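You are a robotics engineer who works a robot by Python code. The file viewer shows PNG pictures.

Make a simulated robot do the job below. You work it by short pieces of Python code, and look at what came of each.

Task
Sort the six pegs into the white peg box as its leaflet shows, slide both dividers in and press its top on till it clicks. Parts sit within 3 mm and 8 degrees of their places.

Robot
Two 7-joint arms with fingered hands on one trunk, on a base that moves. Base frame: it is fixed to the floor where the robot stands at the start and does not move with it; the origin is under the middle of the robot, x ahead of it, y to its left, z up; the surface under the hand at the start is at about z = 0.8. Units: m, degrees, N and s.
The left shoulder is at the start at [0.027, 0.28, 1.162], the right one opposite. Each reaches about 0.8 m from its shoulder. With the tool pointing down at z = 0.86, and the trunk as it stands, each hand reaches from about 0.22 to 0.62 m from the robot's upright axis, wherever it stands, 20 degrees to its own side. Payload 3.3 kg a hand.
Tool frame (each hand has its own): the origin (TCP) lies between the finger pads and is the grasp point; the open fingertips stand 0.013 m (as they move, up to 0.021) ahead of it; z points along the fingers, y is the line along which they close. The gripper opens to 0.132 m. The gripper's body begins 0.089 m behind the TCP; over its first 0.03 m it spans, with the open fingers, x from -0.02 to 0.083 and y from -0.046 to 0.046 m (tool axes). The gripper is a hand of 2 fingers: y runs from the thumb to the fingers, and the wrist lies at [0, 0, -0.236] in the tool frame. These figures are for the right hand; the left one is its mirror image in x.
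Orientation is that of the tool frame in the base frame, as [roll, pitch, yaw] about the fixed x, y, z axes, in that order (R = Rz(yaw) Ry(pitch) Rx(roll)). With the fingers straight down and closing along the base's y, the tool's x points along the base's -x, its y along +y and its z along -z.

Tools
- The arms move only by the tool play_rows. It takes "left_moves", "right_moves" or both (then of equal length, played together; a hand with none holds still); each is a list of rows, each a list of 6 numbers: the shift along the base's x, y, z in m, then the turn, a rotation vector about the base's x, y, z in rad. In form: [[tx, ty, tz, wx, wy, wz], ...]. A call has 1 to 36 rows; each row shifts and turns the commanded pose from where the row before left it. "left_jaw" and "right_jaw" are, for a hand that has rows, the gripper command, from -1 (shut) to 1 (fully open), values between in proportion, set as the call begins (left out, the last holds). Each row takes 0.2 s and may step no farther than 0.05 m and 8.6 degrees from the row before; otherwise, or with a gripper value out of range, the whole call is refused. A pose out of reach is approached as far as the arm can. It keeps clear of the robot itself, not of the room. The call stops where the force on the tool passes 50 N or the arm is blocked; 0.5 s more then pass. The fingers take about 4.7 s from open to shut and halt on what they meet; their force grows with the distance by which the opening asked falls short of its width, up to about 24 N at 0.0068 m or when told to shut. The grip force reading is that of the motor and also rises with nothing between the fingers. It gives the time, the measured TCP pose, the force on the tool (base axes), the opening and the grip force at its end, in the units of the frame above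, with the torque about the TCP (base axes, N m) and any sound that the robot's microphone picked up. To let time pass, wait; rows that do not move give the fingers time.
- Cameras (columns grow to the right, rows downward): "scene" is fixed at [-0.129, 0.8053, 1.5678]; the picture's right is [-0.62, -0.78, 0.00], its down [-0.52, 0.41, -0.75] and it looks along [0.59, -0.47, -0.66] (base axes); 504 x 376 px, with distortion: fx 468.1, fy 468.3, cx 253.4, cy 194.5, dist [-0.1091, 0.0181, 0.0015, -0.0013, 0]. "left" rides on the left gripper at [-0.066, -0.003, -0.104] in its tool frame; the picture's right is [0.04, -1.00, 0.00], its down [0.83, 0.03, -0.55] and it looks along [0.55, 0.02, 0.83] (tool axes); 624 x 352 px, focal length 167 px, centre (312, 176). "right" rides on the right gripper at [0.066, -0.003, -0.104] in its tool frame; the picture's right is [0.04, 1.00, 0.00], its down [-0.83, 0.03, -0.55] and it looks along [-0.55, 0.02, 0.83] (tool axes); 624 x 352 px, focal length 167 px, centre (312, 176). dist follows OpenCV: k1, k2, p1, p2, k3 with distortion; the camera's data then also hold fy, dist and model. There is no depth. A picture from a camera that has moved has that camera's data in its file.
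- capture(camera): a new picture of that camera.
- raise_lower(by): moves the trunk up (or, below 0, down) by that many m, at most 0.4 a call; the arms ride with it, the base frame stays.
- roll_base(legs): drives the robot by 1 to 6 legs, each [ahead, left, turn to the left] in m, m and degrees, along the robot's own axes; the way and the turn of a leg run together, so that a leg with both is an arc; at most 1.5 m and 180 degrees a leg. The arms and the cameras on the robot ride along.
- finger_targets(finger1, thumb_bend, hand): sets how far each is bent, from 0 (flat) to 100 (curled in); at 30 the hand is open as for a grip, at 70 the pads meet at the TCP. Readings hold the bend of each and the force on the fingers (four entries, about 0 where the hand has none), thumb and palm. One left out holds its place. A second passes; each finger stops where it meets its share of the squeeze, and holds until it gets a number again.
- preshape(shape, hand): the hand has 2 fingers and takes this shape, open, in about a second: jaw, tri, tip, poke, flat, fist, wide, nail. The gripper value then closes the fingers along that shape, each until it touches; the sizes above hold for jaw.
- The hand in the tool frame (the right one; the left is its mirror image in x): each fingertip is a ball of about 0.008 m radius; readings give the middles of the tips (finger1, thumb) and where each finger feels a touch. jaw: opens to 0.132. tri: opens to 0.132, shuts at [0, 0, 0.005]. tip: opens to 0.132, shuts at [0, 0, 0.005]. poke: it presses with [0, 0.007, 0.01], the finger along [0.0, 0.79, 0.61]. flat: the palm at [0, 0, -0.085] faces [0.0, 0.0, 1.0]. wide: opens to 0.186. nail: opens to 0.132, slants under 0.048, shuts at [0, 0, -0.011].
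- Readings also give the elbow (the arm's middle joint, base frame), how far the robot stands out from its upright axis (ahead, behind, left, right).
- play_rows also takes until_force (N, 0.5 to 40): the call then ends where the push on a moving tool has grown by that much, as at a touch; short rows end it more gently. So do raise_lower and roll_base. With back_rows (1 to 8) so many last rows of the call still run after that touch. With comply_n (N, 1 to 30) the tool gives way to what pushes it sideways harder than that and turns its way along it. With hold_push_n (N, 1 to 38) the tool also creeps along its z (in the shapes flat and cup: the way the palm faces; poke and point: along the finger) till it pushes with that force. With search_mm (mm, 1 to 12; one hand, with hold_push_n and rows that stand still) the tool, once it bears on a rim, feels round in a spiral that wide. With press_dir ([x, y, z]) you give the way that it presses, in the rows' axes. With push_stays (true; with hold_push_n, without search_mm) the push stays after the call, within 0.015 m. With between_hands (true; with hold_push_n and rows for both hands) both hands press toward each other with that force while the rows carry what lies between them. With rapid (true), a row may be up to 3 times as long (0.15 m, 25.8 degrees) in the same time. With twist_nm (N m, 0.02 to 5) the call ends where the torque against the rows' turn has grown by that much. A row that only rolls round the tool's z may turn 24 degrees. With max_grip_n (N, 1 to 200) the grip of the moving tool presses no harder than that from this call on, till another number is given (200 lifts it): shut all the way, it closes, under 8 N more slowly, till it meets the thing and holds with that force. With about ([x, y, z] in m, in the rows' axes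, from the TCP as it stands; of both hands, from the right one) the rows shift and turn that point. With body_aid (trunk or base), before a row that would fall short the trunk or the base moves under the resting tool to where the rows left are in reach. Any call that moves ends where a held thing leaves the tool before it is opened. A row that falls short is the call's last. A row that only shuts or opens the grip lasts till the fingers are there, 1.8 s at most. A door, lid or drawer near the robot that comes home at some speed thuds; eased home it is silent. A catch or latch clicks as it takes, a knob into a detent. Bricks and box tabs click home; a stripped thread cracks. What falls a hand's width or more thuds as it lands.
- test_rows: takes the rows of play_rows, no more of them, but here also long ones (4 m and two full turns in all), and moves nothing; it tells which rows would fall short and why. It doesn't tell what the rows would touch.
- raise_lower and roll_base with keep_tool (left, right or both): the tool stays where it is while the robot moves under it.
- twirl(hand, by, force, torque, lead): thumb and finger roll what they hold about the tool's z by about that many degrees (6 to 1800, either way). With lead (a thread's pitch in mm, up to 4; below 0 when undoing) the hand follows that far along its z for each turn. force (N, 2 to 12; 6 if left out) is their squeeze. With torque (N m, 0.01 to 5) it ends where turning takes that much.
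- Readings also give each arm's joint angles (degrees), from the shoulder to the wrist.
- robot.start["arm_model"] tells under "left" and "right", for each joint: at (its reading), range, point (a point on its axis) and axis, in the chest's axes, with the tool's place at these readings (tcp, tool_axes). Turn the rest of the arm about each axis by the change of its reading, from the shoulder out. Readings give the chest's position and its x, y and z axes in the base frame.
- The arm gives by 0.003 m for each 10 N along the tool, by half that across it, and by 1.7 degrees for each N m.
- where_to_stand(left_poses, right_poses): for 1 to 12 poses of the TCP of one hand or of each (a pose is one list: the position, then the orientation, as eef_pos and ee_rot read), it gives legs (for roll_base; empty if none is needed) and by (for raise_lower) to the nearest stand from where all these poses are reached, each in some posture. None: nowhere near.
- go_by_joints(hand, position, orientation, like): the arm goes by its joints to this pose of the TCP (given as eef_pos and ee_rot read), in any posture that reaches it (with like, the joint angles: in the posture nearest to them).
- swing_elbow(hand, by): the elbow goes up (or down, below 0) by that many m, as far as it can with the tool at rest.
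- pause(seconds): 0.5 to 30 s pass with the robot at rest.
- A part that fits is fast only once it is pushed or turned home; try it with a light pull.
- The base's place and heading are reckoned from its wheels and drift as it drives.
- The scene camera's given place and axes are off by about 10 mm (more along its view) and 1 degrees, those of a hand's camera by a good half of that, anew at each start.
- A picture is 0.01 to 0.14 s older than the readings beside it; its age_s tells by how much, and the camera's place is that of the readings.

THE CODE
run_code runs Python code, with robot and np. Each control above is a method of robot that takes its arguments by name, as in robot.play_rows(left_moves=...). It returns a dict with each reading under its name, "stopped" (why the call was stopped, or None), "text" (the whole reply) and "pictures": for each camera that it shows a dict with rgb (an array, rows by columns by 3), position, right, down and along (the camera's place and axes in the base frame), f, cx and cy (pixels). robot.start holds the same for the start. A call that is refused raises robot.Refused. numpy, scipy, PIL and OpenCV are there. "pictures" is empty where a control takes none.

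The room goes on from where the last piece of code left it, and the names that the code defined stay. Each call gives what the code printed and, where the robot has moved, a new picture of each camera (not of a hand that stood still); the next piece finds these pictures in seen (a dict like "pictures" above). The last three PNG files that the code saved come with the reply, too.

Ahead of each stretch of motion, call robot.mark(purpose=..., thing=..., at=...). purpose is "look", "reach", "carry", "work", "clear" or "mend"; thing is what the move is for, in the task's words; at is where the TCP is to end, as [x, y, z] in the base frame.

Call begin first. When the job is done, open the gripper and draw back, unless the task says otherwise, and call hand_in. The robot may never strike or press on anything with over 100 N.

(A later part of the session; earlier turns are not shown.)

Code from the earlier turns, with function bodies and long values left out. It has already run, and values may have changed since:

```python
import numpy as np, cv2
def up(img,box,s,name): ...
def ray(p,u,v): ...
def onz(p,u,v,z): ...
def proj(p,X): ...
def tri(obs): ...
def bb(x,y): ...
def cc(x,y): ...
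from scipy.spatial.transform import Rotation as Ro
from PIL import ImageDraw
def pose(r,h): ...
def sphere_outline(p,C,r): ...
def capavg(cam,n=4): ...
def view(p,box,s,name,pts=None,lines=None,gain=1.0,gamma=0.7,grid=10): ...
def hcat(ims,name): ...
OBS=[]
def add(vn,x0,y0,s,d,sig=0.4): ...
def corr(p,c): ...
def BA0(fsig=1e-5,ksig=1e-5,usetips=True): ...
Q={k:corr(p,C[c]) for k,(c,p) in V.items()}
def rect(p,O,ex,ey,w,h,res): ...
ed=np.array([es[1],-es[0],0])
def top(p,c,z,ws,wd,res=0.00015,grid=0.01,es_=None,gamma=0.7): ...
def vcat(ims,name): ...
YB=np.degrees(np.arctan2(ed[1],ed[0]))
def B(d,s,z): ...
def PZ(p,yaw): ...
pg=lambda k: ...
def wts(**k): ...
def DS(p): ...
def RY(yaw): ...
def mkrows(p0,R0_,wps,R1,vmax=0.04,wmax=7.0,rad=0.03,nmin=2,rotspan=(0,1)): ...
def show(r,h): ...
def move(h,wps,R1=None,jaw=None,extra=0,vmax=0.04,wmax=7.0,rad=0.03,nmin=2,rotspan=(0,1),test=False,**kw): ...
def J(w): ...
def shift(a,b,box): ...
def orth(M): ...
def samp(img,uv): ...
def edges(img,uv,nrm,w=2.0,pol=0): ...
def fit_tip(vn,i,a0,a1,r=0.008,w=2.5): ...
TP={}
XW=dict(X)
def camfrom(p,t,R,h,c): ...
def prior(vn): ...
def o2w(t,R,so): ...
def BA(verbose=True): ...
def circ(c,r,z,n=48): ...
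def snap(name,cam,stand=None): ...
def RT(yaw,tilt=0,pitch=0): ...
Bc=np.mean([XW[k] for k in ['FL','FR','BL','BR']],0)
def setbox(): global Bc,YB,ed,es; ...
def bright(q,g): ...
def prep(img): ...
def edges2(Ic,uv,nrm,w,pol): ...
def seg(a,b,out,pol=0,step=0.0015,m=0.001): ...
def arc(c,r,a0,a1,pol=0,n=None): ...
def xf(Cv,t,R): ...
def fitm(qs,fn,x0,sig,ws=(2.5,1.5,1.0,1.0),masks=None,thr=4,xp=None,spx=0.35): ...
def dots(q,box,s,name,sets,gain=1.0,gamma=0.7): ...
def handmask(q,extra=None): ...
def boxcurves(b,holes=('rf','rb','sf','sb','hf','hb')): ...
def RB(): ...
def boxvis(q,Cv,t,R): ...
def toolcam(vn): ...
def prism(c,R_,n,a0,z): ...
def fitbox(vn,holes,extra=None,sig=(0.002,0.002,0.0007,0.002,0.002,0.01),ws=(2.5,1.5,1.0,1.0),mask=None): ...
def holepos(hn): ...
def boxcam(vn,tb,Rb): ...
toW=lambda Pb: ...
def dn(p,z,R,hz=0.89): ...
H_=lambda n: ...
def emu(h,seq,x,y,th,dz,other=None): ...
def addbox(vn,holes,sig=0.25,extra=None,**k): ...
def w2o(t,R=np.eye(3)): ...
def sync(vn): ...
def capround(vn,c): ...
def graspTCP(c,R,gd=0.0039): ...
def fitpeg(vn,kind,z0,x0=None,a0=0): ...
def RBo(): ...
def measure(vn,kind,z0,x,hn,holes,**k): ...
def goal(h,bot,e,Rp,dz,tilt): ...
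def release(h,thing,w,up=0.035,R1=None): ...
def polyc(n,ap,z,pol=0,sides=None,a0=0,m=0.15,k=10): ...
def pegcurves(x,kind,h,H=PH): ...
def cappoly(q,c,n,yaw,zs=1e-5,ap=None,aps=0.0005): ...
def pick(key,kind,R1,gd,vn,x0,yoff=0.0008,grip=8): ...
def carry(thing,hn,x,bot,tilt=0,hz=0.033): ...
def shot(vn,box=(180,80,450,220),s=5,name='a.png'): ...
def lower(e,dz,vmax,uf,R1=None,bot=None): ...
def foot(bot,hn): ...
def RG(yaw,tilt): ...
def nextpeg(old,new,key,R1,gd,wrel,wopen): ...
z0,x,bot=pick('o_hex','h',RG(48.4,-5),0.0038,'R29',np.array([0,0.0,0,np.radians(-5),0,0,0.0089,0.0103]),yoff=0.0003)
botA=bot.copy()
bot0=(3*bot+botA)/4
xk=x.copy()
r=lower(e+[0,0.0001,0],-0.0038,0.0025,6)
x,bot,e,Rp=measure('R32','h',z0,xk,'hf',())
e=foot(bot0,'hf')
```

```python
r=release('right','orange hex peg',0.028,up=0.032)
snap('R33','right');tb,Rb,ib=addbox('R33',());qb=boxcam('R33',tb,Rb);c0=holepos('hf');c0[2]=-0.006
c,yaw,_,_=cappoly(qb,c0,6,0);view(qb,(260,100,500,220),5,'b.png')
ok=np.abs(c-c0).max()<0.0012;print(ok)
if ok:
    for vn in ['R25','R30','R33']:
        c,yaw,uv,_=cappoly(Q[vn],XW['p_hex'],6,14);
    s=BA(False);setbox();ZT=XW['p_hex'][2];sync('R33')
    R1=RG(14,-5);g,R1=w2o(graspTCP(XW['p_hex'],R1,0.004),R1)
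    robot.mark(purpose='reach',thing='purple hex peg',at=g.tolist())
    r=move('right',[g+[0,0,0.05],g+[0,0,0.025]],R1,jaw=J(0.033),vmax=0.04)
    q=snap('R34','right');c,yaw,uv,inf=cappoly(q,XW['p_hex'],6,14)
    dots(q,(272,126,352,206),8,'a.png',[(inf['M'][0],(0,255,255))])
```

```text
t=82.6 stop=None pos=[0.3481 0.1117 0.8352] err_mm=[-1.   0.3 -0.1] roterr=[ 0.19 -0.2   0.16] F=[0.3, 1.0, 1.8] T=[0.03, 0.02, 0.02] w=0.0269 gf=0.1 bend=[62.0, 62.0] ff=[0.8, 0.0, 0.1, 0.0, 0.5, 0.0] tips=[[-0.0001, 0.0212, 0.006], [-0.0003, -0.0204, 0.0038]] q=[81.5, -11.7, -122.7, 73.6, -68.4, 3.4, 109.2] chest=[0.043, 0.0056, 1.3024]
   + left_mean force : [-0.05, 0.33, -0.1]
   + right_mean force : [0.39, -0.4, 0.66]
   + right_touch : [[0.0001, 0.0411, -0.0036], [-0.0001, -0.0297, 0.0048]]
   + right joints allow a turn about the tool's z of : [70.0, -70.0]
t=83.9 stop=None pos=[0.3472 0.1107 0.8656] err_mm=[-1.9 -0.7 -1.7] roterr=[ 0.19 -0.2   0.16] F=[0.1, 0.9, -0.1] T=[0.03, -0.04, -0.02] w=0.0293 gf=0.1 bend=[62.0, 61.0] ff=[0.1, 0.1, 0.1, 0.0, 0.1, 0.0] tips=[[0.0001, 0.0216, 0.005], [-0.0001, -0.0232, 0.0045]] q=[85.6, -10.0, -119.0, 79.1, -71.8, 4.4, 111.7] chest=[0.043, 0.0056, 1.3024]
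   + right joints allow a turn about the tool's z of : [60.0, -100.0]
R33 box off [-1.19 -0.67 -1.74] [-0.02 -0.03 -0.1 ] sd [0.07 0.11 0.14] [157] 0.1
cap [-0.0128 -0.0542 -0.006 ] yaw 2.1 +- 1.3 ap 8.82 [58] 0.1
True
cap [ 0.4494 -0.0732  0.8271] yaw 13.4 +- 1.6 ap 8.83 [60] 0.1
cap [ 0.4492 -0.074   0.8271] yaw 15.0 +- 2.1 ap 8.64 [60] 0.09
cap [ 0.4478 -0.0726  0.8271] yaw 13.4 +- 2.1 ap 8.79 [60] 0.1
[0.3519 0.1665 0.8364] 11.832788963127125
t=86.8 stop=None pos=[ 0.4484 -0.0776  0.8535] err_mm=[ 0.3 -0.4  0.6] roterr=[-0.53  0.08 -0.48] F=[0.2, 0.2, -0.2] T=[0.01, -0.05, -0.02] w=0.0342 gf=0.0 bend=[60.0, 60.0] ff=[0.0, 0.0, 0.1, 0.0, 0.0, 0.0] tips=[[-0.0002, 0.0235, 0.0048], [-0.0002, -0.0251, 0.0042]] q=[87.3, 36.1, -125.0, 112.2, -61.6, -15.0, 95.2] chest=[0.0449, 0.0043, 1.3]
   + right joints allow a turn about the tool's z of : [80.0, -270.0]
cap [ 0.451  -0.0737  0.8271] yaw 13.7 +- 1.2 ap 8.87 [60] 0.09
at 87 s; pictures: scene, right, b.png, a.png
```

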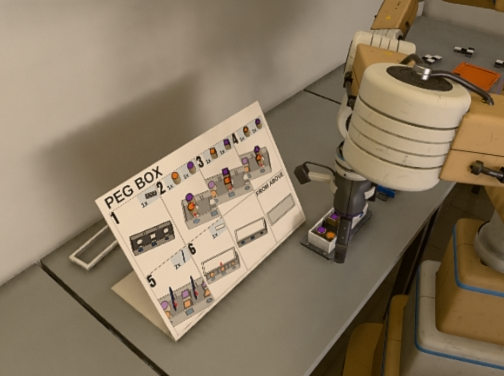

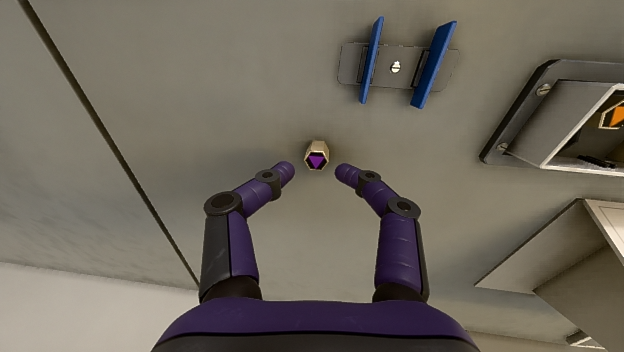

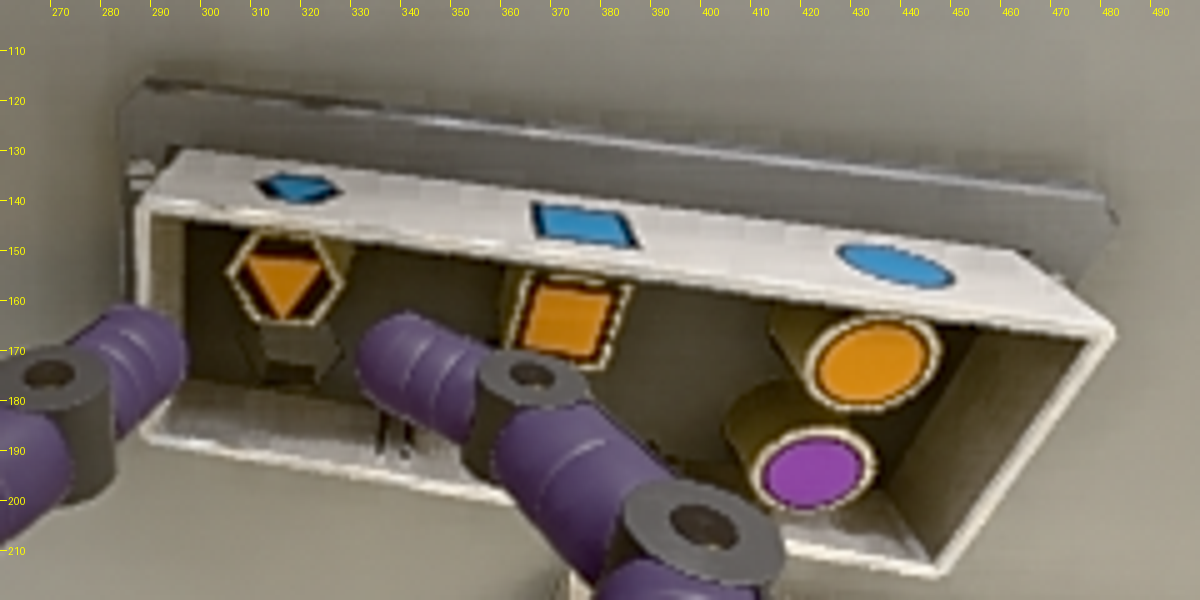

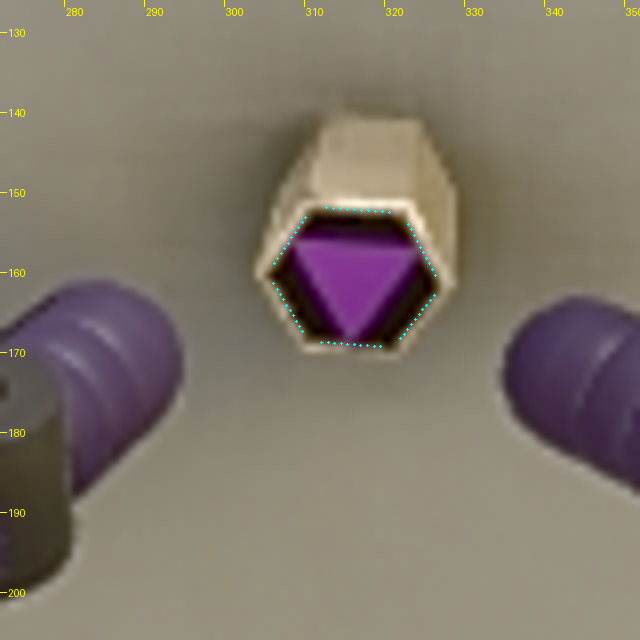

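```python
OBS.append(('R34','p_hex',*uv,0.2));s=BA(False);setbox();ZT=XW['p_hex'][2];sync('R34')
XW['tmp']=XW['p_hex']+0.0005*ed
z0,x,bot=pick('tmp','h',RG(13.8,-5),0.0038,'R35',np.array([0,0.0,0,np.radians(-5),0,0,0.0089,0.0103]),yoff=0.0002);botA=bot.copy()
assert abs(x[0])<0.0017 and abs(np.degrees(x[5]))<6
carry('purple hex peg','hb',x,bot,tilt=-7.5)
x,bot,e,Rp=measure('R36','h',z0,x,'hb',());shot('R36',box=(250,90,500,220),s=6)
```

```text
[0.3519 0.1665 0.8363] 11.837650736571112
t=88.0 stop=None pos=[ 0.4496 -0.0777  0.8268] err_mm=[ 0.8 -0.3 -1.3] roterr=[0.25 0.26 0.31] F=[0.2, -1.1, -0.3] T=[0.02, -0.01, 0.0] w=0.0342 gf=0.1 bend=[60.0, 60.0] ff=[0.1, 0.0, 0.1, 0.1, 0.1, 0.1] tips=[[-0.0002, 0.0235, 0.0048], [-0.0002, -0.0251, 0.0042]] q=[83.4, 35.7, -125.6, 108.2, -58.1, -16.9, 91.1] chest=[0.0449, 0.0043, 1.3]
   + right joints allow a turn about the tool's z of : [80.0, -270.0]
t=89.4 stop=None pos=[ 0.4495 -0.0777  0.8269] err_mm=[ 0.7 -0.3 -1.2] roterr=[0.25 0.26 0.21] F=[0.7, 0.4, -0.1] T=[-0.02, -0.03, 0.0] w=0.0222 gf=7.6 bend=[64.0, 64.0] ff=[6.5, 0.0, 0.1, 0.1, 6.5, 0.0] tips=[[-0.0002, 0.019, 0.0031], [0.0002, -0.0167, 0.0045]] q=[83.4, 35.8, -125.6, 108.3, -58.1, -17.0, 91.1] chest=[0.0449, 0.0043, 1.3]
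   + left_mean force : [0.0, 0.07, 0.0]
   + right_mean force : [-0.05, 0.08, 0.37]
   + right_touch : [[0.0002, 0.0121, 0.0048], [-0.0001, -0.0105, 0.0036]]
   + right joints allow a turn about the tool's z of : [80.0, -270.0]
z0 0.0010144601472514157 0.00018150568924530812
R35 peg top [-0.11  0.5   0.6 ] rot [-3.9 -0.1  2.1] [ 8.91 10.13] [69] 0.1 bottom [-0.17  2.27 26.74]
12 every row is in reach
t=92.7 stop=None pos=[0.3738 0.1154 0.8718] err_mm=[-0.2 -0.4 -0.5] roterr=[0.33 0.24 0.31] F=[0.1, 0.6, -0.7] T=[-0.01, -0.02, -0.03] w=0.0221 gf=8.3 bend=[64.0, 64.0] ff=[6.5, 0.0, 0.0, 0.1, 6.5, 0.1] tips=[[-0.0002, 0.019, 0.0031], [0.0002, -0.0167, 0.0045]] q=[87.7, -9.0, -121.7, 76.0, -69.3, 8.1, 106.8] chest=[0.044, 0.0062, 1.3024]
   + right_touch : [[0.0, 0.0117, 0.0055], [-0.0001, -0.012, 0.0041]]
   + right joints allow a turn about the tool's z of : [70.0, -110.0]
R36 peg top [-0.07  0.51  0.59] rot [-3.6  0.2  1.1] [ 8.96 10.24] [71] 0.09 bottom [ 0.    2.15 26.74]
R36 box off [ 0.04 -0.17 -0.83] [ 0.01 -0.05 -0.07] sd [0.04 0.08 0.1 ] [214] 0.11
foot-hole (d,s,z) mm [-0.52 -0.39 33.05] peg rot in box [-7.4  0.4  1.4] tool [ 12.1 -51.4  36. ]
at 93 s; pictures: scene, right, c.png, a.png
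```

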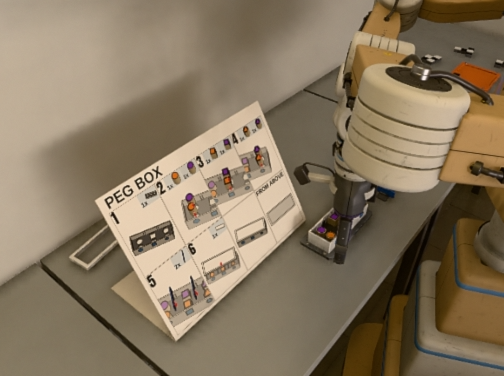

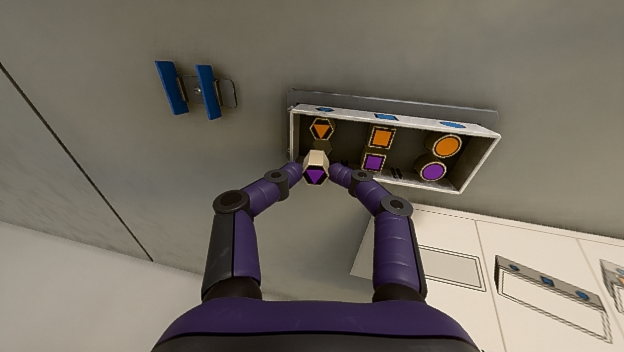

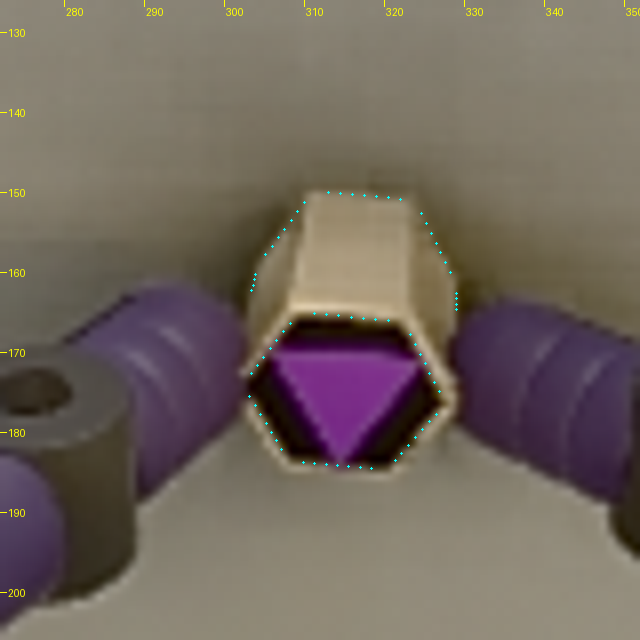

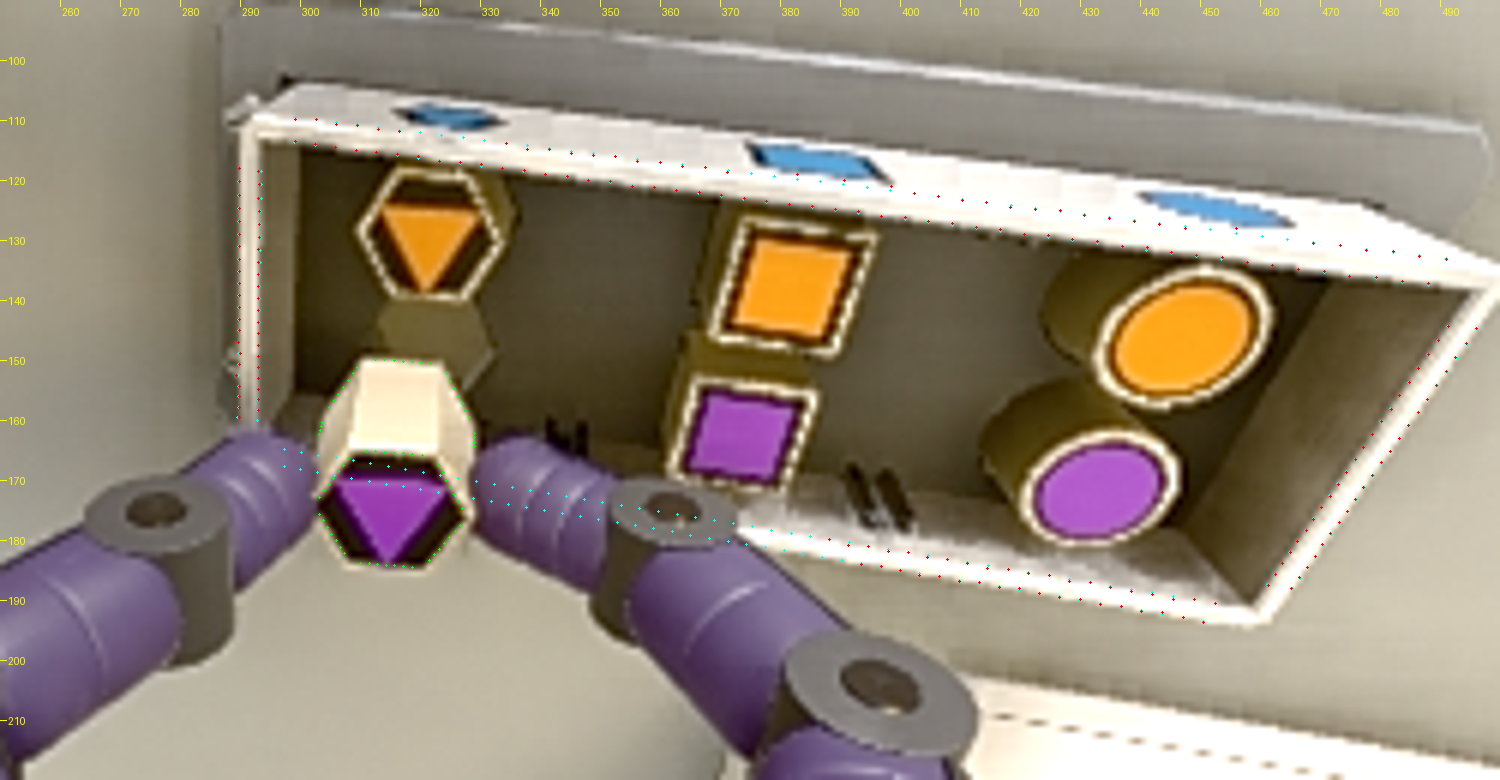

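```python
bot0=(3*bot+botA)/4;xk=x.copy()
e=foot(bot0,'hb');e[:2]*=0.6
r=lower(e,0.0045,0.008,4)
x,bot,e,Rp=measure('R37','h',z0,xk,'hb',());e=foot(bot0,'hb')
if r['stopped'] is None and np.abs(e[:2]).max()<0.0015:
    e[:2]*=0.7
    r=lower(e+[0,0.0002,0],-0.0038,0.0025,6)
    x,bot,e,Rp=measure('R38','h',z0,xk,'hb',());shot('R38',box=(260,110,400,230),s=6,name='b.png');e=foot(bot0,'hb')
```

```text
foot (kept in-hand pose) [-0.48 -0.36 33.04]
t=94.4 stop=None pos=[0.374  0.115  0.8432] err_mm=[-0.3 -1.  -0.5] roterr=[0.33 0.24 0.31] F=[0.0, -0.3, 0.7] T=[0.01, -0.01, 0.0] w=0.0221 gf=8.0 bend=[64.0, 64.0] ff=[6.5, 0.1, 0.1, 0.0, 6.5, 0.1] tips=[[-0.0002, 0.019, 0.0031], [0.0002, -0.0167, 0.0045]] q=[83.6, -10.6, -124.3, 70.5, -67.1, 7.1, 104.2] chest=[0.0439, 0.0062, 1.3024]
   + right_touch : [[-0.0003, 0.0123, 0.0047], [0.0003, -0.0109, 0.004]]
   + right joints allow a turn about the tool's z of : [80.0, -90.0]
R37 peg top [-0.06  0.49  0.6 ] rot [-3.5  0.4  0.2] [ 8.95 10.19] [69] 0.11 bottom [ 0.1   2.08 26.75]
R37 box off [-0.74 -0.32 -1.  ] [ 0.01 -0.06 -0.11] sd [0.04 0.1  0.1 ] [184] 0.19
foot-hole (d,s,z) mm [ 0.14 -0.02  4.99] peg rot in box [-7.5  0.7  2.4] tool [ 12.8 -50.9   7.9]
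foot (kept in-hand pose) [0.27 0.08 4.98]
t=95.9 stop=None pos=[0.3749 0.1156 0.8341] err_mm=[ 0.8 -0.1 -0.9] roterr=[0.36 0.15 0.31] F=[-0.6, 0.4, -0.2] T=[-0.03, 0.03, 0.0] w=0.0221 gf=7.8 bend=[64.0, 64.0] ff=[6.8, 0.1, 0.0, 0.0, 6.4, 0.0] tips=[[-0.0002, 0.019, 0.0031], [0.0002, -0.0167, 0.0045]] q=[82.2, -11.0, -125.1, 68.9, -66.3, 6.7, 103.5] chest=[0.0439, 0.0063, 1.3024]
   + right_touch : [[0.0002, 0.012, 0.0045], [0.0001, -0.0109, 0.0043]]
   + right joints allow a turn about the tool's z of : [80.0, -80.0]
R38 peg top [-0.12  0.59  0.6 ] rot [-3.1 -2.   1. ] [ 8.87 10.29] [64] 0.1 bottom [-1.03  2.   26.75]
R38 box off [ 0.57  0.33 -0.72] [ 0.01 -0.06 -0.09] sd [0.04 0.1  0.09] [186] 0.19
foot-hole (d,s,z) mm [ 1.09 -0.77 -4.11] peg rot in box [-7.9 -1.8  1.8] tool [ 12.6 -51.7  -1.2]
foot (kept in-hand pose) [ 0.1  -0.64 -4.14]
at 96 s; pictures: scene, right, b.png
```

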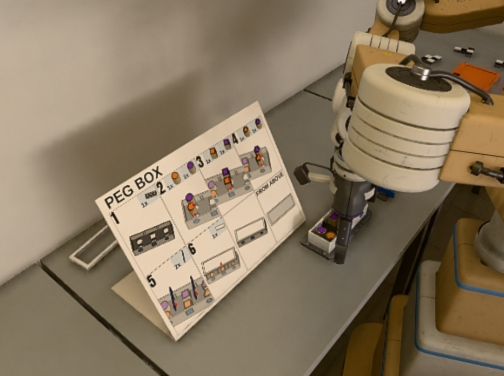

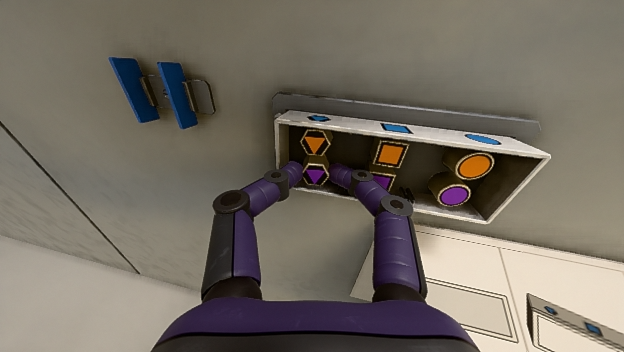

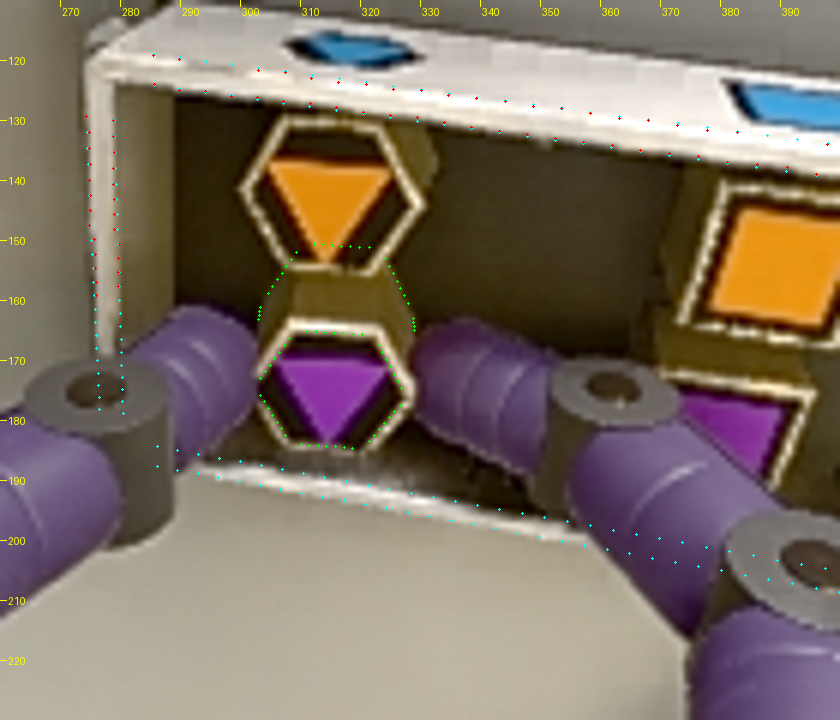

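```python
r=release('right','purple hex peg',0.028,up=0.032)
snap('R39','right');tb,Rb,ib=addbox('R39',());qb=boxcam('R39',tb,Rb)
for hn,n in [('hb',6),('hf',6),('sf',4),('sb',4)]:
    c0=holepos(hn);c0[2]=-0.006;cappoly(qb,c0,n,0)
view(qb,(270,90,520,210),6,'a.png')
BC={}
for vn in ['L4','L5','R14','R15','R22','R28','R29','R31','R36','L1']:
    tb_,Rb_,_=fitbox(vn,());BC[vn]=boxcam(vn,tb_,Rb_)
def wall(q,d,s0,res=0.0001):
    im=rect(bright(q,1.6),np.array([d,s0+0.012,0.002]),np.array([0,-1.,0]),np.array([0,0,-1.]),240,300,res);dr=ImageDraw.Draw(im)
    for i in range(-2,3):
        for j in range(6): xx=120+50*i;yy=20+50*j;dr.line([(xx-2,yy),(xx+2,yy)],fill=(0,255,0));dr.line([(xx,yy-2),(xx,yy+2)],fill=(0,255,0))
    return im
hcat([wall(BC[v],d,s_) for v,d,s_ in [('L4',-0.0245,0.027),('R14',0.0245,0.027),('R31',0.0245,-0.027),('R15',0.0245,-0.027),('R29',-0.0245,-0.027),('R22',0.0245,0.027)]],'b.png')
view(Q['R34'],(330,5,470,115),9,'c.png',pts=proj(Q['R34'],np.array([XW[k] for k in ['d1f','d1b','d2f','d2b','screw']])))
```

```text
t=96.6 stop=None pos=[0.3748 0.1157 0.8343] err_mm=[ 0.7 -0.  -0.7] roterr=[0.36 0.15 0.31] F=[1.4, 1.3, 0.9] T=[0.0, 0.01, 0.01] w=0.0263 gf=0.1 bend=[63.0, 62.0] ff=[0.1, 0.0, 0.1, 0.1, 0.5, 0.1] tips=[[-0.0008, 0.0204, 0.0049], [0.0002, -0.0193, 0.0039]] q=[82.3, -11.0, -125.1, 69.0, -66.3, 6.7, 103.5] chest=[0.0439, 0.0063, 1.3024]
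   + left_mean force : [0.03, -0.03, -0.14]
   + right_mean force : [0.04, 0.33, -0.05]
   + right_touch : [None, [0.0, -0.0284, 0.0037]]
   + right joints allow a turn about the tool's z of : [80.0, -80.0]
t=97.8 stop=None pos=[0.3743 0.114  0.8665] err_mm=[ 0.2 -1.7 -0.5] roterr=[0.36 0.15 0.31] F=[0.1, -0.7, 0.4] T=[-0.01, -0.01, -0.02] w=0.0267 gf=0.1 bend=[61.0, 62.0] ff=[0.1, 0.0, 0.1, 0.0, 0.1, 0.0] tips=[[0.0001, 0.0218, 0.0054], [-0.0002, -0.0232, 0.0051]] q=[86.5, -9.0, -121.4, 74.9, -69.6, 7.3, 105.8] chest=[0.0439, 0.0062, 1.3024]
   + right joints allow a turn about the tool's z of : [70.0, -110.0]
R39 box off [-0.31 -1.3  -1.05] [-0.   -0.11 -0.11] sd [0.04 0.09 0.1 ] [193] 0.18
cap [ 0.0127 -0.0545 -0.006 ] yaw -2.2 +- 1.3 ap 8.81 [60] 0.1
cap [-0.0128 -0.0544 -0.006 ] yaw 2.7 +- 1.1 ap 8.86 [59] 0.09
cap [-0.0124  0.0003 -0.006 ] yaw -0.7 +- 0.8 ap 8.41 [40] 0.11
cap [ 0.0129 -0.0002 -0.006 ] yaw -0.9 +- 1.0 ap 8.33 [40] 0.17
L4 box off [-0.22 -0.16 -0.48] [ 0.03  0.01 -0.01] sd [0.04 0.09 0.09] [237] 0.1
L5 box off [-0.24 -0.16 -0.4 ] [0.02 0.05 0.01] sd [0.03 0.11 0.08] [205] 0.1
R14 box off [ 0.19 -0.09 -0.54] [-0.   -0.06  0.05] sd [0.04 0.09 0.09] [211] 0.18
R15 box off [ 0.22 -0.15 -0.42] [ 0.01 -0.03  0.01] sd [0.04 0.11 0.08] [191] 0.25
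R22 box off [ 0.13 -0.23 -0.9 ] [-0.   -0.08  0.04] sd [0.05 0.12 0.06] [160] 0.11
R28 box off [-0.18  0.53 -0.61] [ 0.06 -0.03  0.02] sd [0.03 0.06 0.09] [285] 0.19
R29 box off [-0.47 -0.13 -0.5 ] [-0.13  0.08  0.04] sd [0.03 0.06 0.07] [233] 0.18
R31 box off [ 0.8  -1.36 -0.74] [-0.05 -0.05 -0.17] sd [0.09 0.16 0.15] [182] 0.18
R36 box off [ 0.04 -0.16 -0.83] [ 0.01 -0.05 -0.07] sd [0.04 0.08 0.1 ] [217] 0.11
L1 box off [-0.38 -0.18  0.06] [-0.02 -0.02 -0.07] sd [0.3  0.46 0.34] [104] 0.1
at 98 s; pictures: scene, right, a.png, b.png, c.png
```

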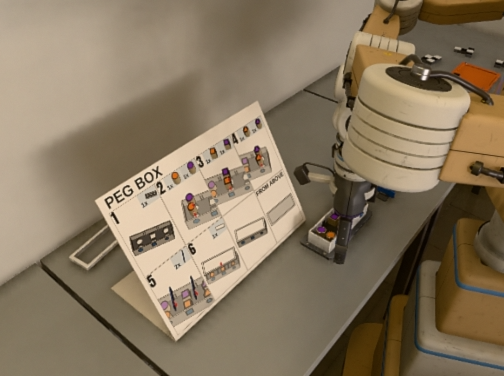

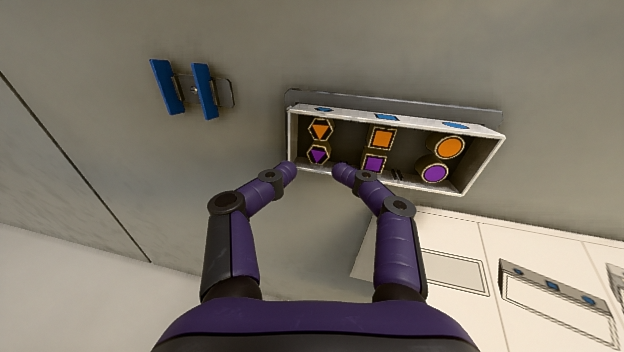

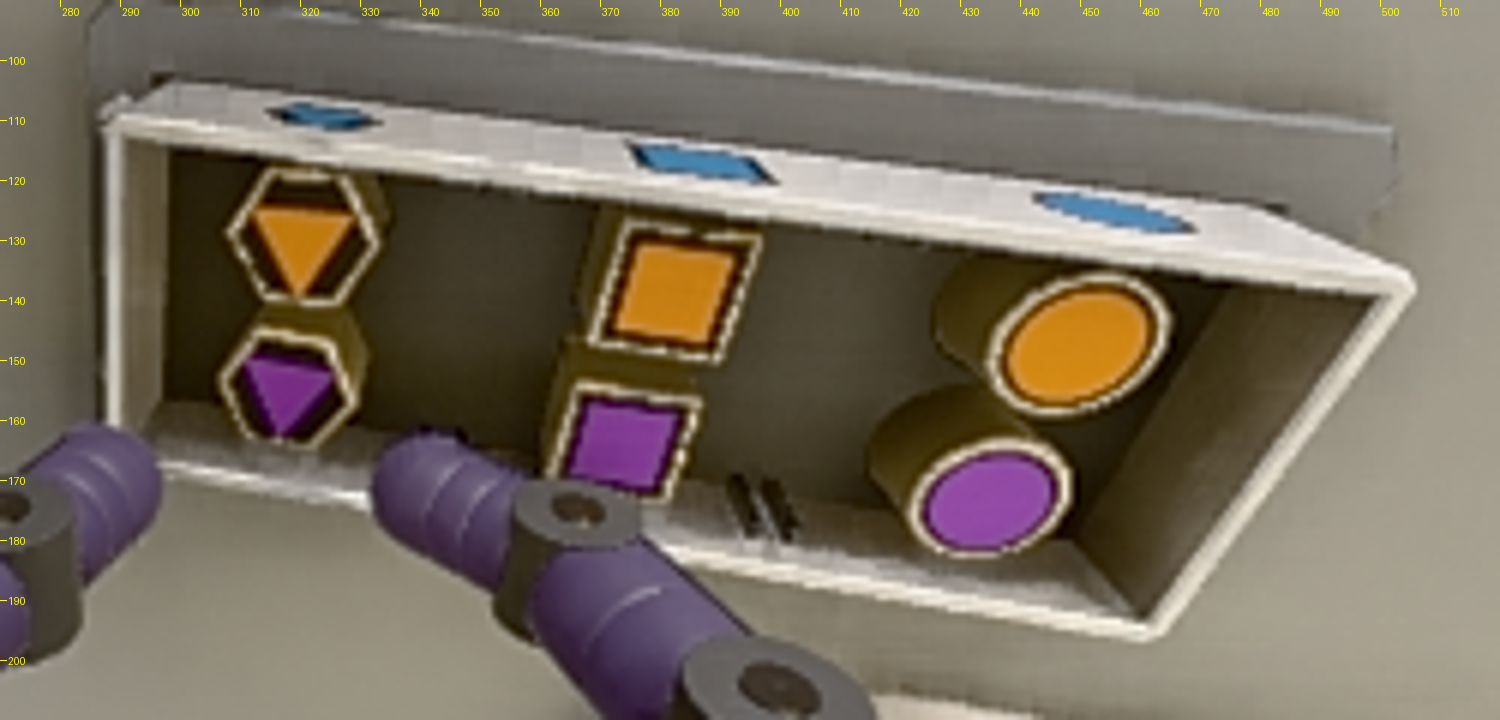

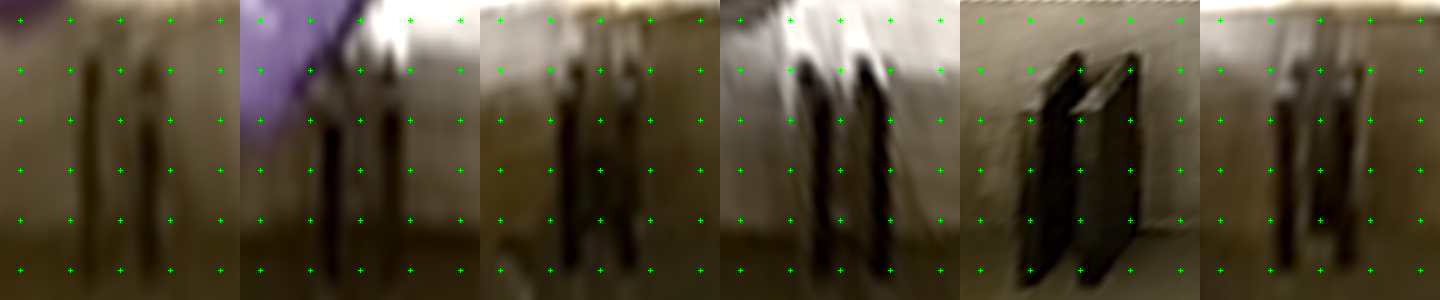

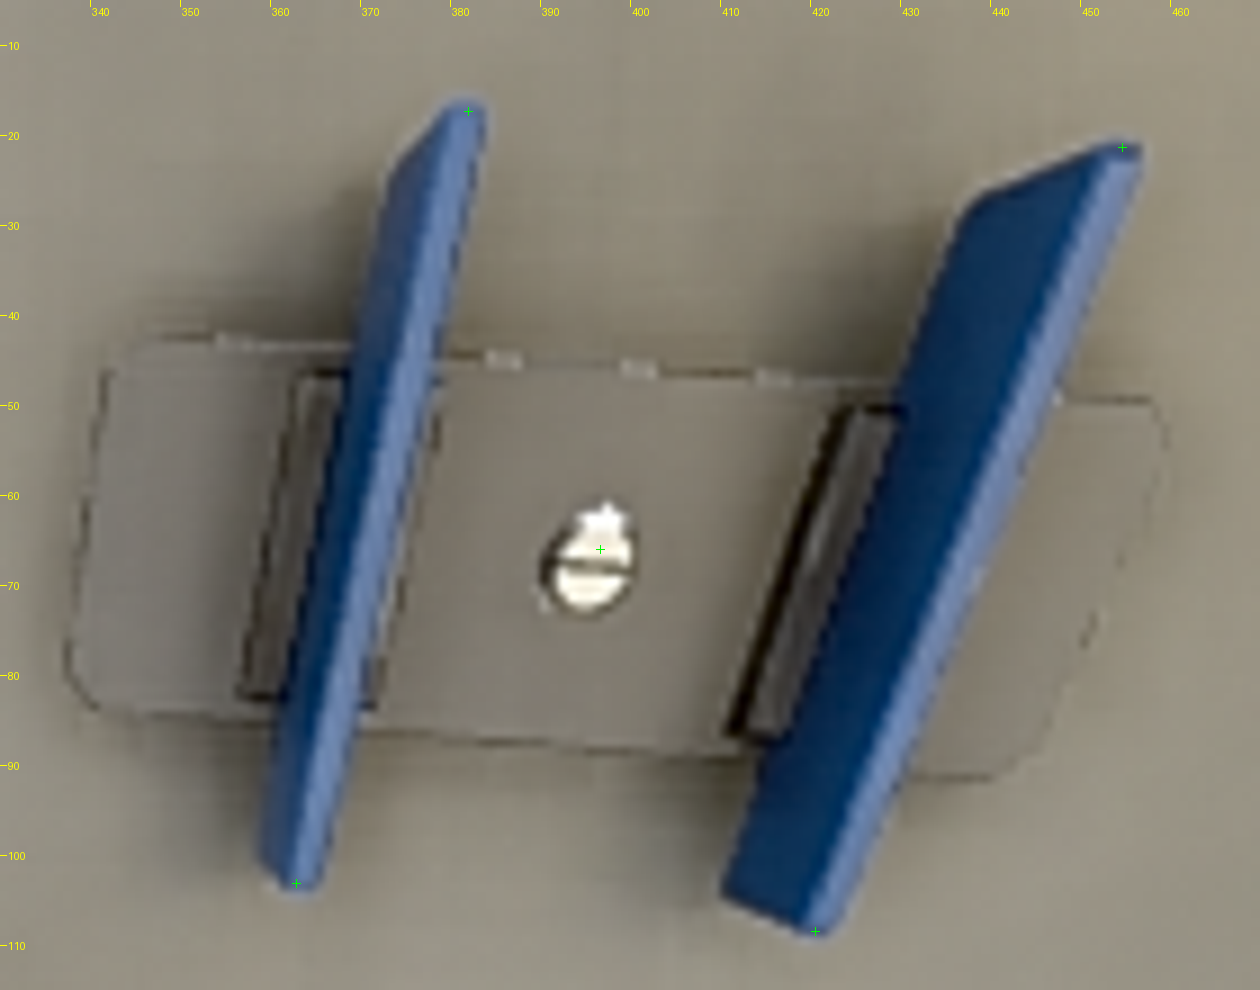

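```python
def cuboid(Lh,Th,Hh,o,m=0.003):
    # frame: origin top centre, x along length, y across, z up; o = camera in this frame; gives silhouette and crease edges
    hs=np.array([Lh,Th,Hh/2]);c=np.array([0,0,-Hh/2]);Cs=[]
    for ax in range(3):
        if ax==1: k=3;mm=0.45
        else: k=20 if ax==0 else 8;mm=0.15 if ax==0 else 0.3
        i,j=[a for a in range(3) if a!=ax]
        for si in (1,-1):
            for sj in (1,-1):
                vi=o[i][si];vj=o[j][sj]
                if not(vi or vj):continue
                if vi and vj and ax==1: continue
                p=c.copy();p[i]+=si*hs[i];p[j]+=sj*hs[j];t=np.eye(3)[ax];out=si*np.eye(3)[i]+sj*np.eye(3)[j]
                u=np.linspace(-1+mm,1-mm,k)[:,None]*hs[ax]
                Cs.append(np.c_[p+u*t,np.tile(t,(k,1)),np.tile(out,(k,1)),np.zeros(k)])
    return np.vstack(Cs)
def visf(q,t,R,Lh,Th,Hh):
    o=R.T@(q['position']-t)+[0,0,Hh/2];hs=[Lh,Th,Hh/2];return [{1:o[a]>hs[a],-1:o[a]<-hs[a]} for a in range(3)]
for vn in ['R20','R25','R27','R38','R39','R21']:
    tb_,Rb_,_=fitbox(vn,());BC[vn]=boxcam(vn,tb_,Rb_)
t,R=TP['R34'];BC['R34']=boxcam('R34',RB().T@(t-Bc+[0,0,0.0006]),RB().T@R)
DV={}
for k in ('d1','d2'):
    c=RB().T@((XW[k+'f']+XW[k+'b'])/2-Bc);vs=['R20','R25','R27','R38','R39','R34','L4'];qs_=[BC[v] for v in vs]
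    vis_=[visf(q,c,np.eye(3),0.025,0.0015,0.018) for q in qs_]
    fn=lambda x:[xf(cuboid(x[5],x[6],x[7],o),x[:3]+x[8+3*i:11+3*i],Ro.from_rotvec([x[3],0,x[4]]).as_matrix()) for i,o in enumerate(vis_)]
    x,sd,inf=fitm(qs_,fn,np.r_[c,0,0,0.0253,0.0015,0.019,np.zeros(21)],[0.002]*3+[0.05,0.03,0.001,0.0005,0.002]+[0.0005]*21,ws=(3,2,1.2,1))
    print(k,x[:3]*1000,np.degrees(x[3:5]),x[5:8]*1000,sd[:8]*1000,inf['n'],inf['med']);print((x[8:]*1000).round(1));DV[k]=x[:8]
    if k=='d1':
        ims=[]
        for i in (0,2,4,5,6):
            m=inf['M'][i];ims.append(dots(qs_[i],(m[:,0].min()-4,m[:,1].min()-4,m[:,0].max()+4,m[:,1].max()+4),6,None,[(m,(0,255,255))]))
        hcat(ims,'a.png')
rect(BC['R27'],np.array([DV['d1'][0]-0.03,DV['d1'][1]+0.0015,DV['d1'][2]+0.005]),np.array([1.,0,0]),np.array([0,0,-1.]),600,300,0.0001).save('b.png')
```

```text
R20 box off [ 0.25 -0.01 -0.54] [-0.01  0.   -0.04] sd [0.06 0.1  0.09] [159] 0.1
R25 box off [-0.3  -0.45 -1.03] [-0.02 -0.02 -0.03] sd [0.04 0.1  0.08] [193] 0.19
R27 box off [ 0.89 -0.95 -0.39] [ 0.01 -0.02 -0.01] sd [0.04 0.12 0.05] [181] 0.19
R38 box off [ 0.57  0.32 -0.72] [ 0.01 -0.06 -0.09] sd [0.04 0.1  0.09] [188] 0.19
R39 box off [-0.31 -1.3  -1.05] [-0.   -0.11 -0.11] sd [0.04 0.09 0.1 ] [193] 0.18
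R21 box off [ 0.45 -0.84 -0.57] [-0.02 -0.09  0.03] sd [0.05 0.11 0.07] [173] 0.18
d1 [ -29.4714 -178.5079  -15.2981] [ 1.394  -0.0189] [25.687   0.021  17.9672] [0.193  0.3296 0.3456 4.2654 1.5066 0.0561 0.0228 0.0889] [85, 86, 83, 87, 87, 76, 87] 0.11036492877479265
[-0.2  0.2  0.  -0.   0.  -0.   0.1 -0.2  0.1  0.3  0.  -0.   0.2  0.1
 -0.3 -0.1 -0.2  0.2 -0.3  0.  -0.1]
d2 [ -29.543  -222.132   -13.7739] [-1.4251 -0.1302] [25.3549  1.5091 18.2956] [0.196  0.3961 0.3466 5.0402 1.7755 0.0609 0.0309 0.098 ] [90, 90, 49, 90, 90, 70, 24] 0.12010842870386344
[-0.3 -0.1 -0.1 -0.  -0.2  0.  -0.1  0.3  0.1  0.2 -0.1  0.   0.2  0.1
  0.2 -0.1  0.1 -0.2  0.1 -0.1 -0.1]
at 98 s; pictures: a.png, b.png
```

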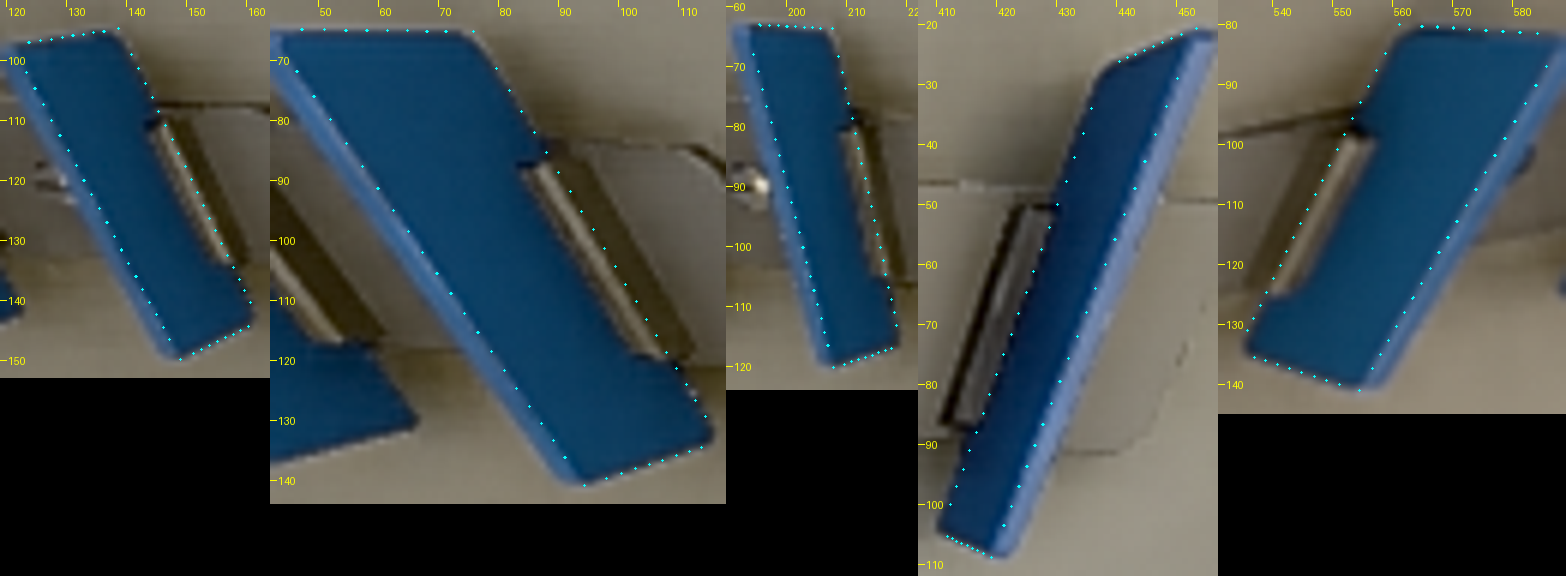

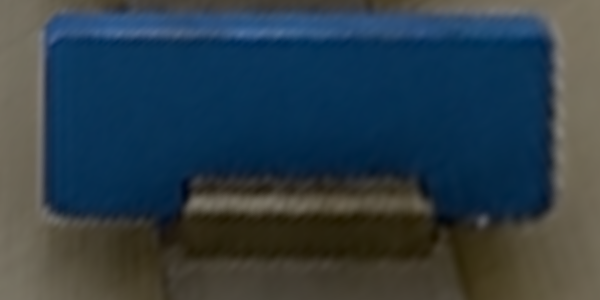

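```python
s=BA(False);setbox();sync('R39')
DL,DT,DH=0.0253,0.0015,0.0183
D1=toW(np.array([-0.0295,-0.1781,-0.0145]))[0];D2=toW(np.array([-0.0295,-0.2221,-0.0145]))[0];print(D1,D2)
R1=RY(YB);g,R1=w2o(D1+[0,0,0.0005],R1)
robot.mark(purpose='reach',thing='divider',at=g.tolist())
r=move('right',[g+[0,0,0.05],g+[0,0,0.025]],R1,jaw=J(0.014),vmax=0.04)
q=snap('R40','right')
def bluemask(q):
    I=q['rgb'];return (I[...,2]-I[...,0])/(I.sum(2)+30)
view(q,(262,110,402,210),9,'a.png',lines=[proj(q,D1+np.array([[DL,DT,0],[DL,-DT,0],[-DL,-DT,0],[-DL,DT,0],[DL,DT,0]])@RB().T),proj(q,D2+np.array([[DL,DT,0],[DL,-DT,0],[-DL,-DT,0],[-DL,DT,0],[DL,DT,0]])@RB().T)])
```

```text
[0.3519 0.1665 0.8364] 11.832496515824484
[ 0.3596 -0.0139  0.8219] [ 0.3686 -0.057   0.8219]
t=100.0 stop=None pos=[ 0.3555 -0.0182  0.8476] err_mm=[-2.4 -0.9  0.2] roterr=[-0.14  0.18  0.08] F=[-0.3, 0.5, 0.4] T=[0.01, 0.0, -0.05] w=0.0153 gf=0.0 bend=[66.0, 65.0] ff=[0.1, 0.0, 0.1, 0.0, 0.0, 0.0] tips=[[-0.0001, 0.0146, 0.0049], [-0.0005, -0.016, 0.0039]] q=[83.9, 21.4, -124.7, 119.0, -59.0, -22.4, 116.3] chest=[0.0437, 0.0051, 1.3027]
   + right joints allow a turn about the tool's z of : [60.0, -290.0]
at 100 s; pictures: scene, right, a.png
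```

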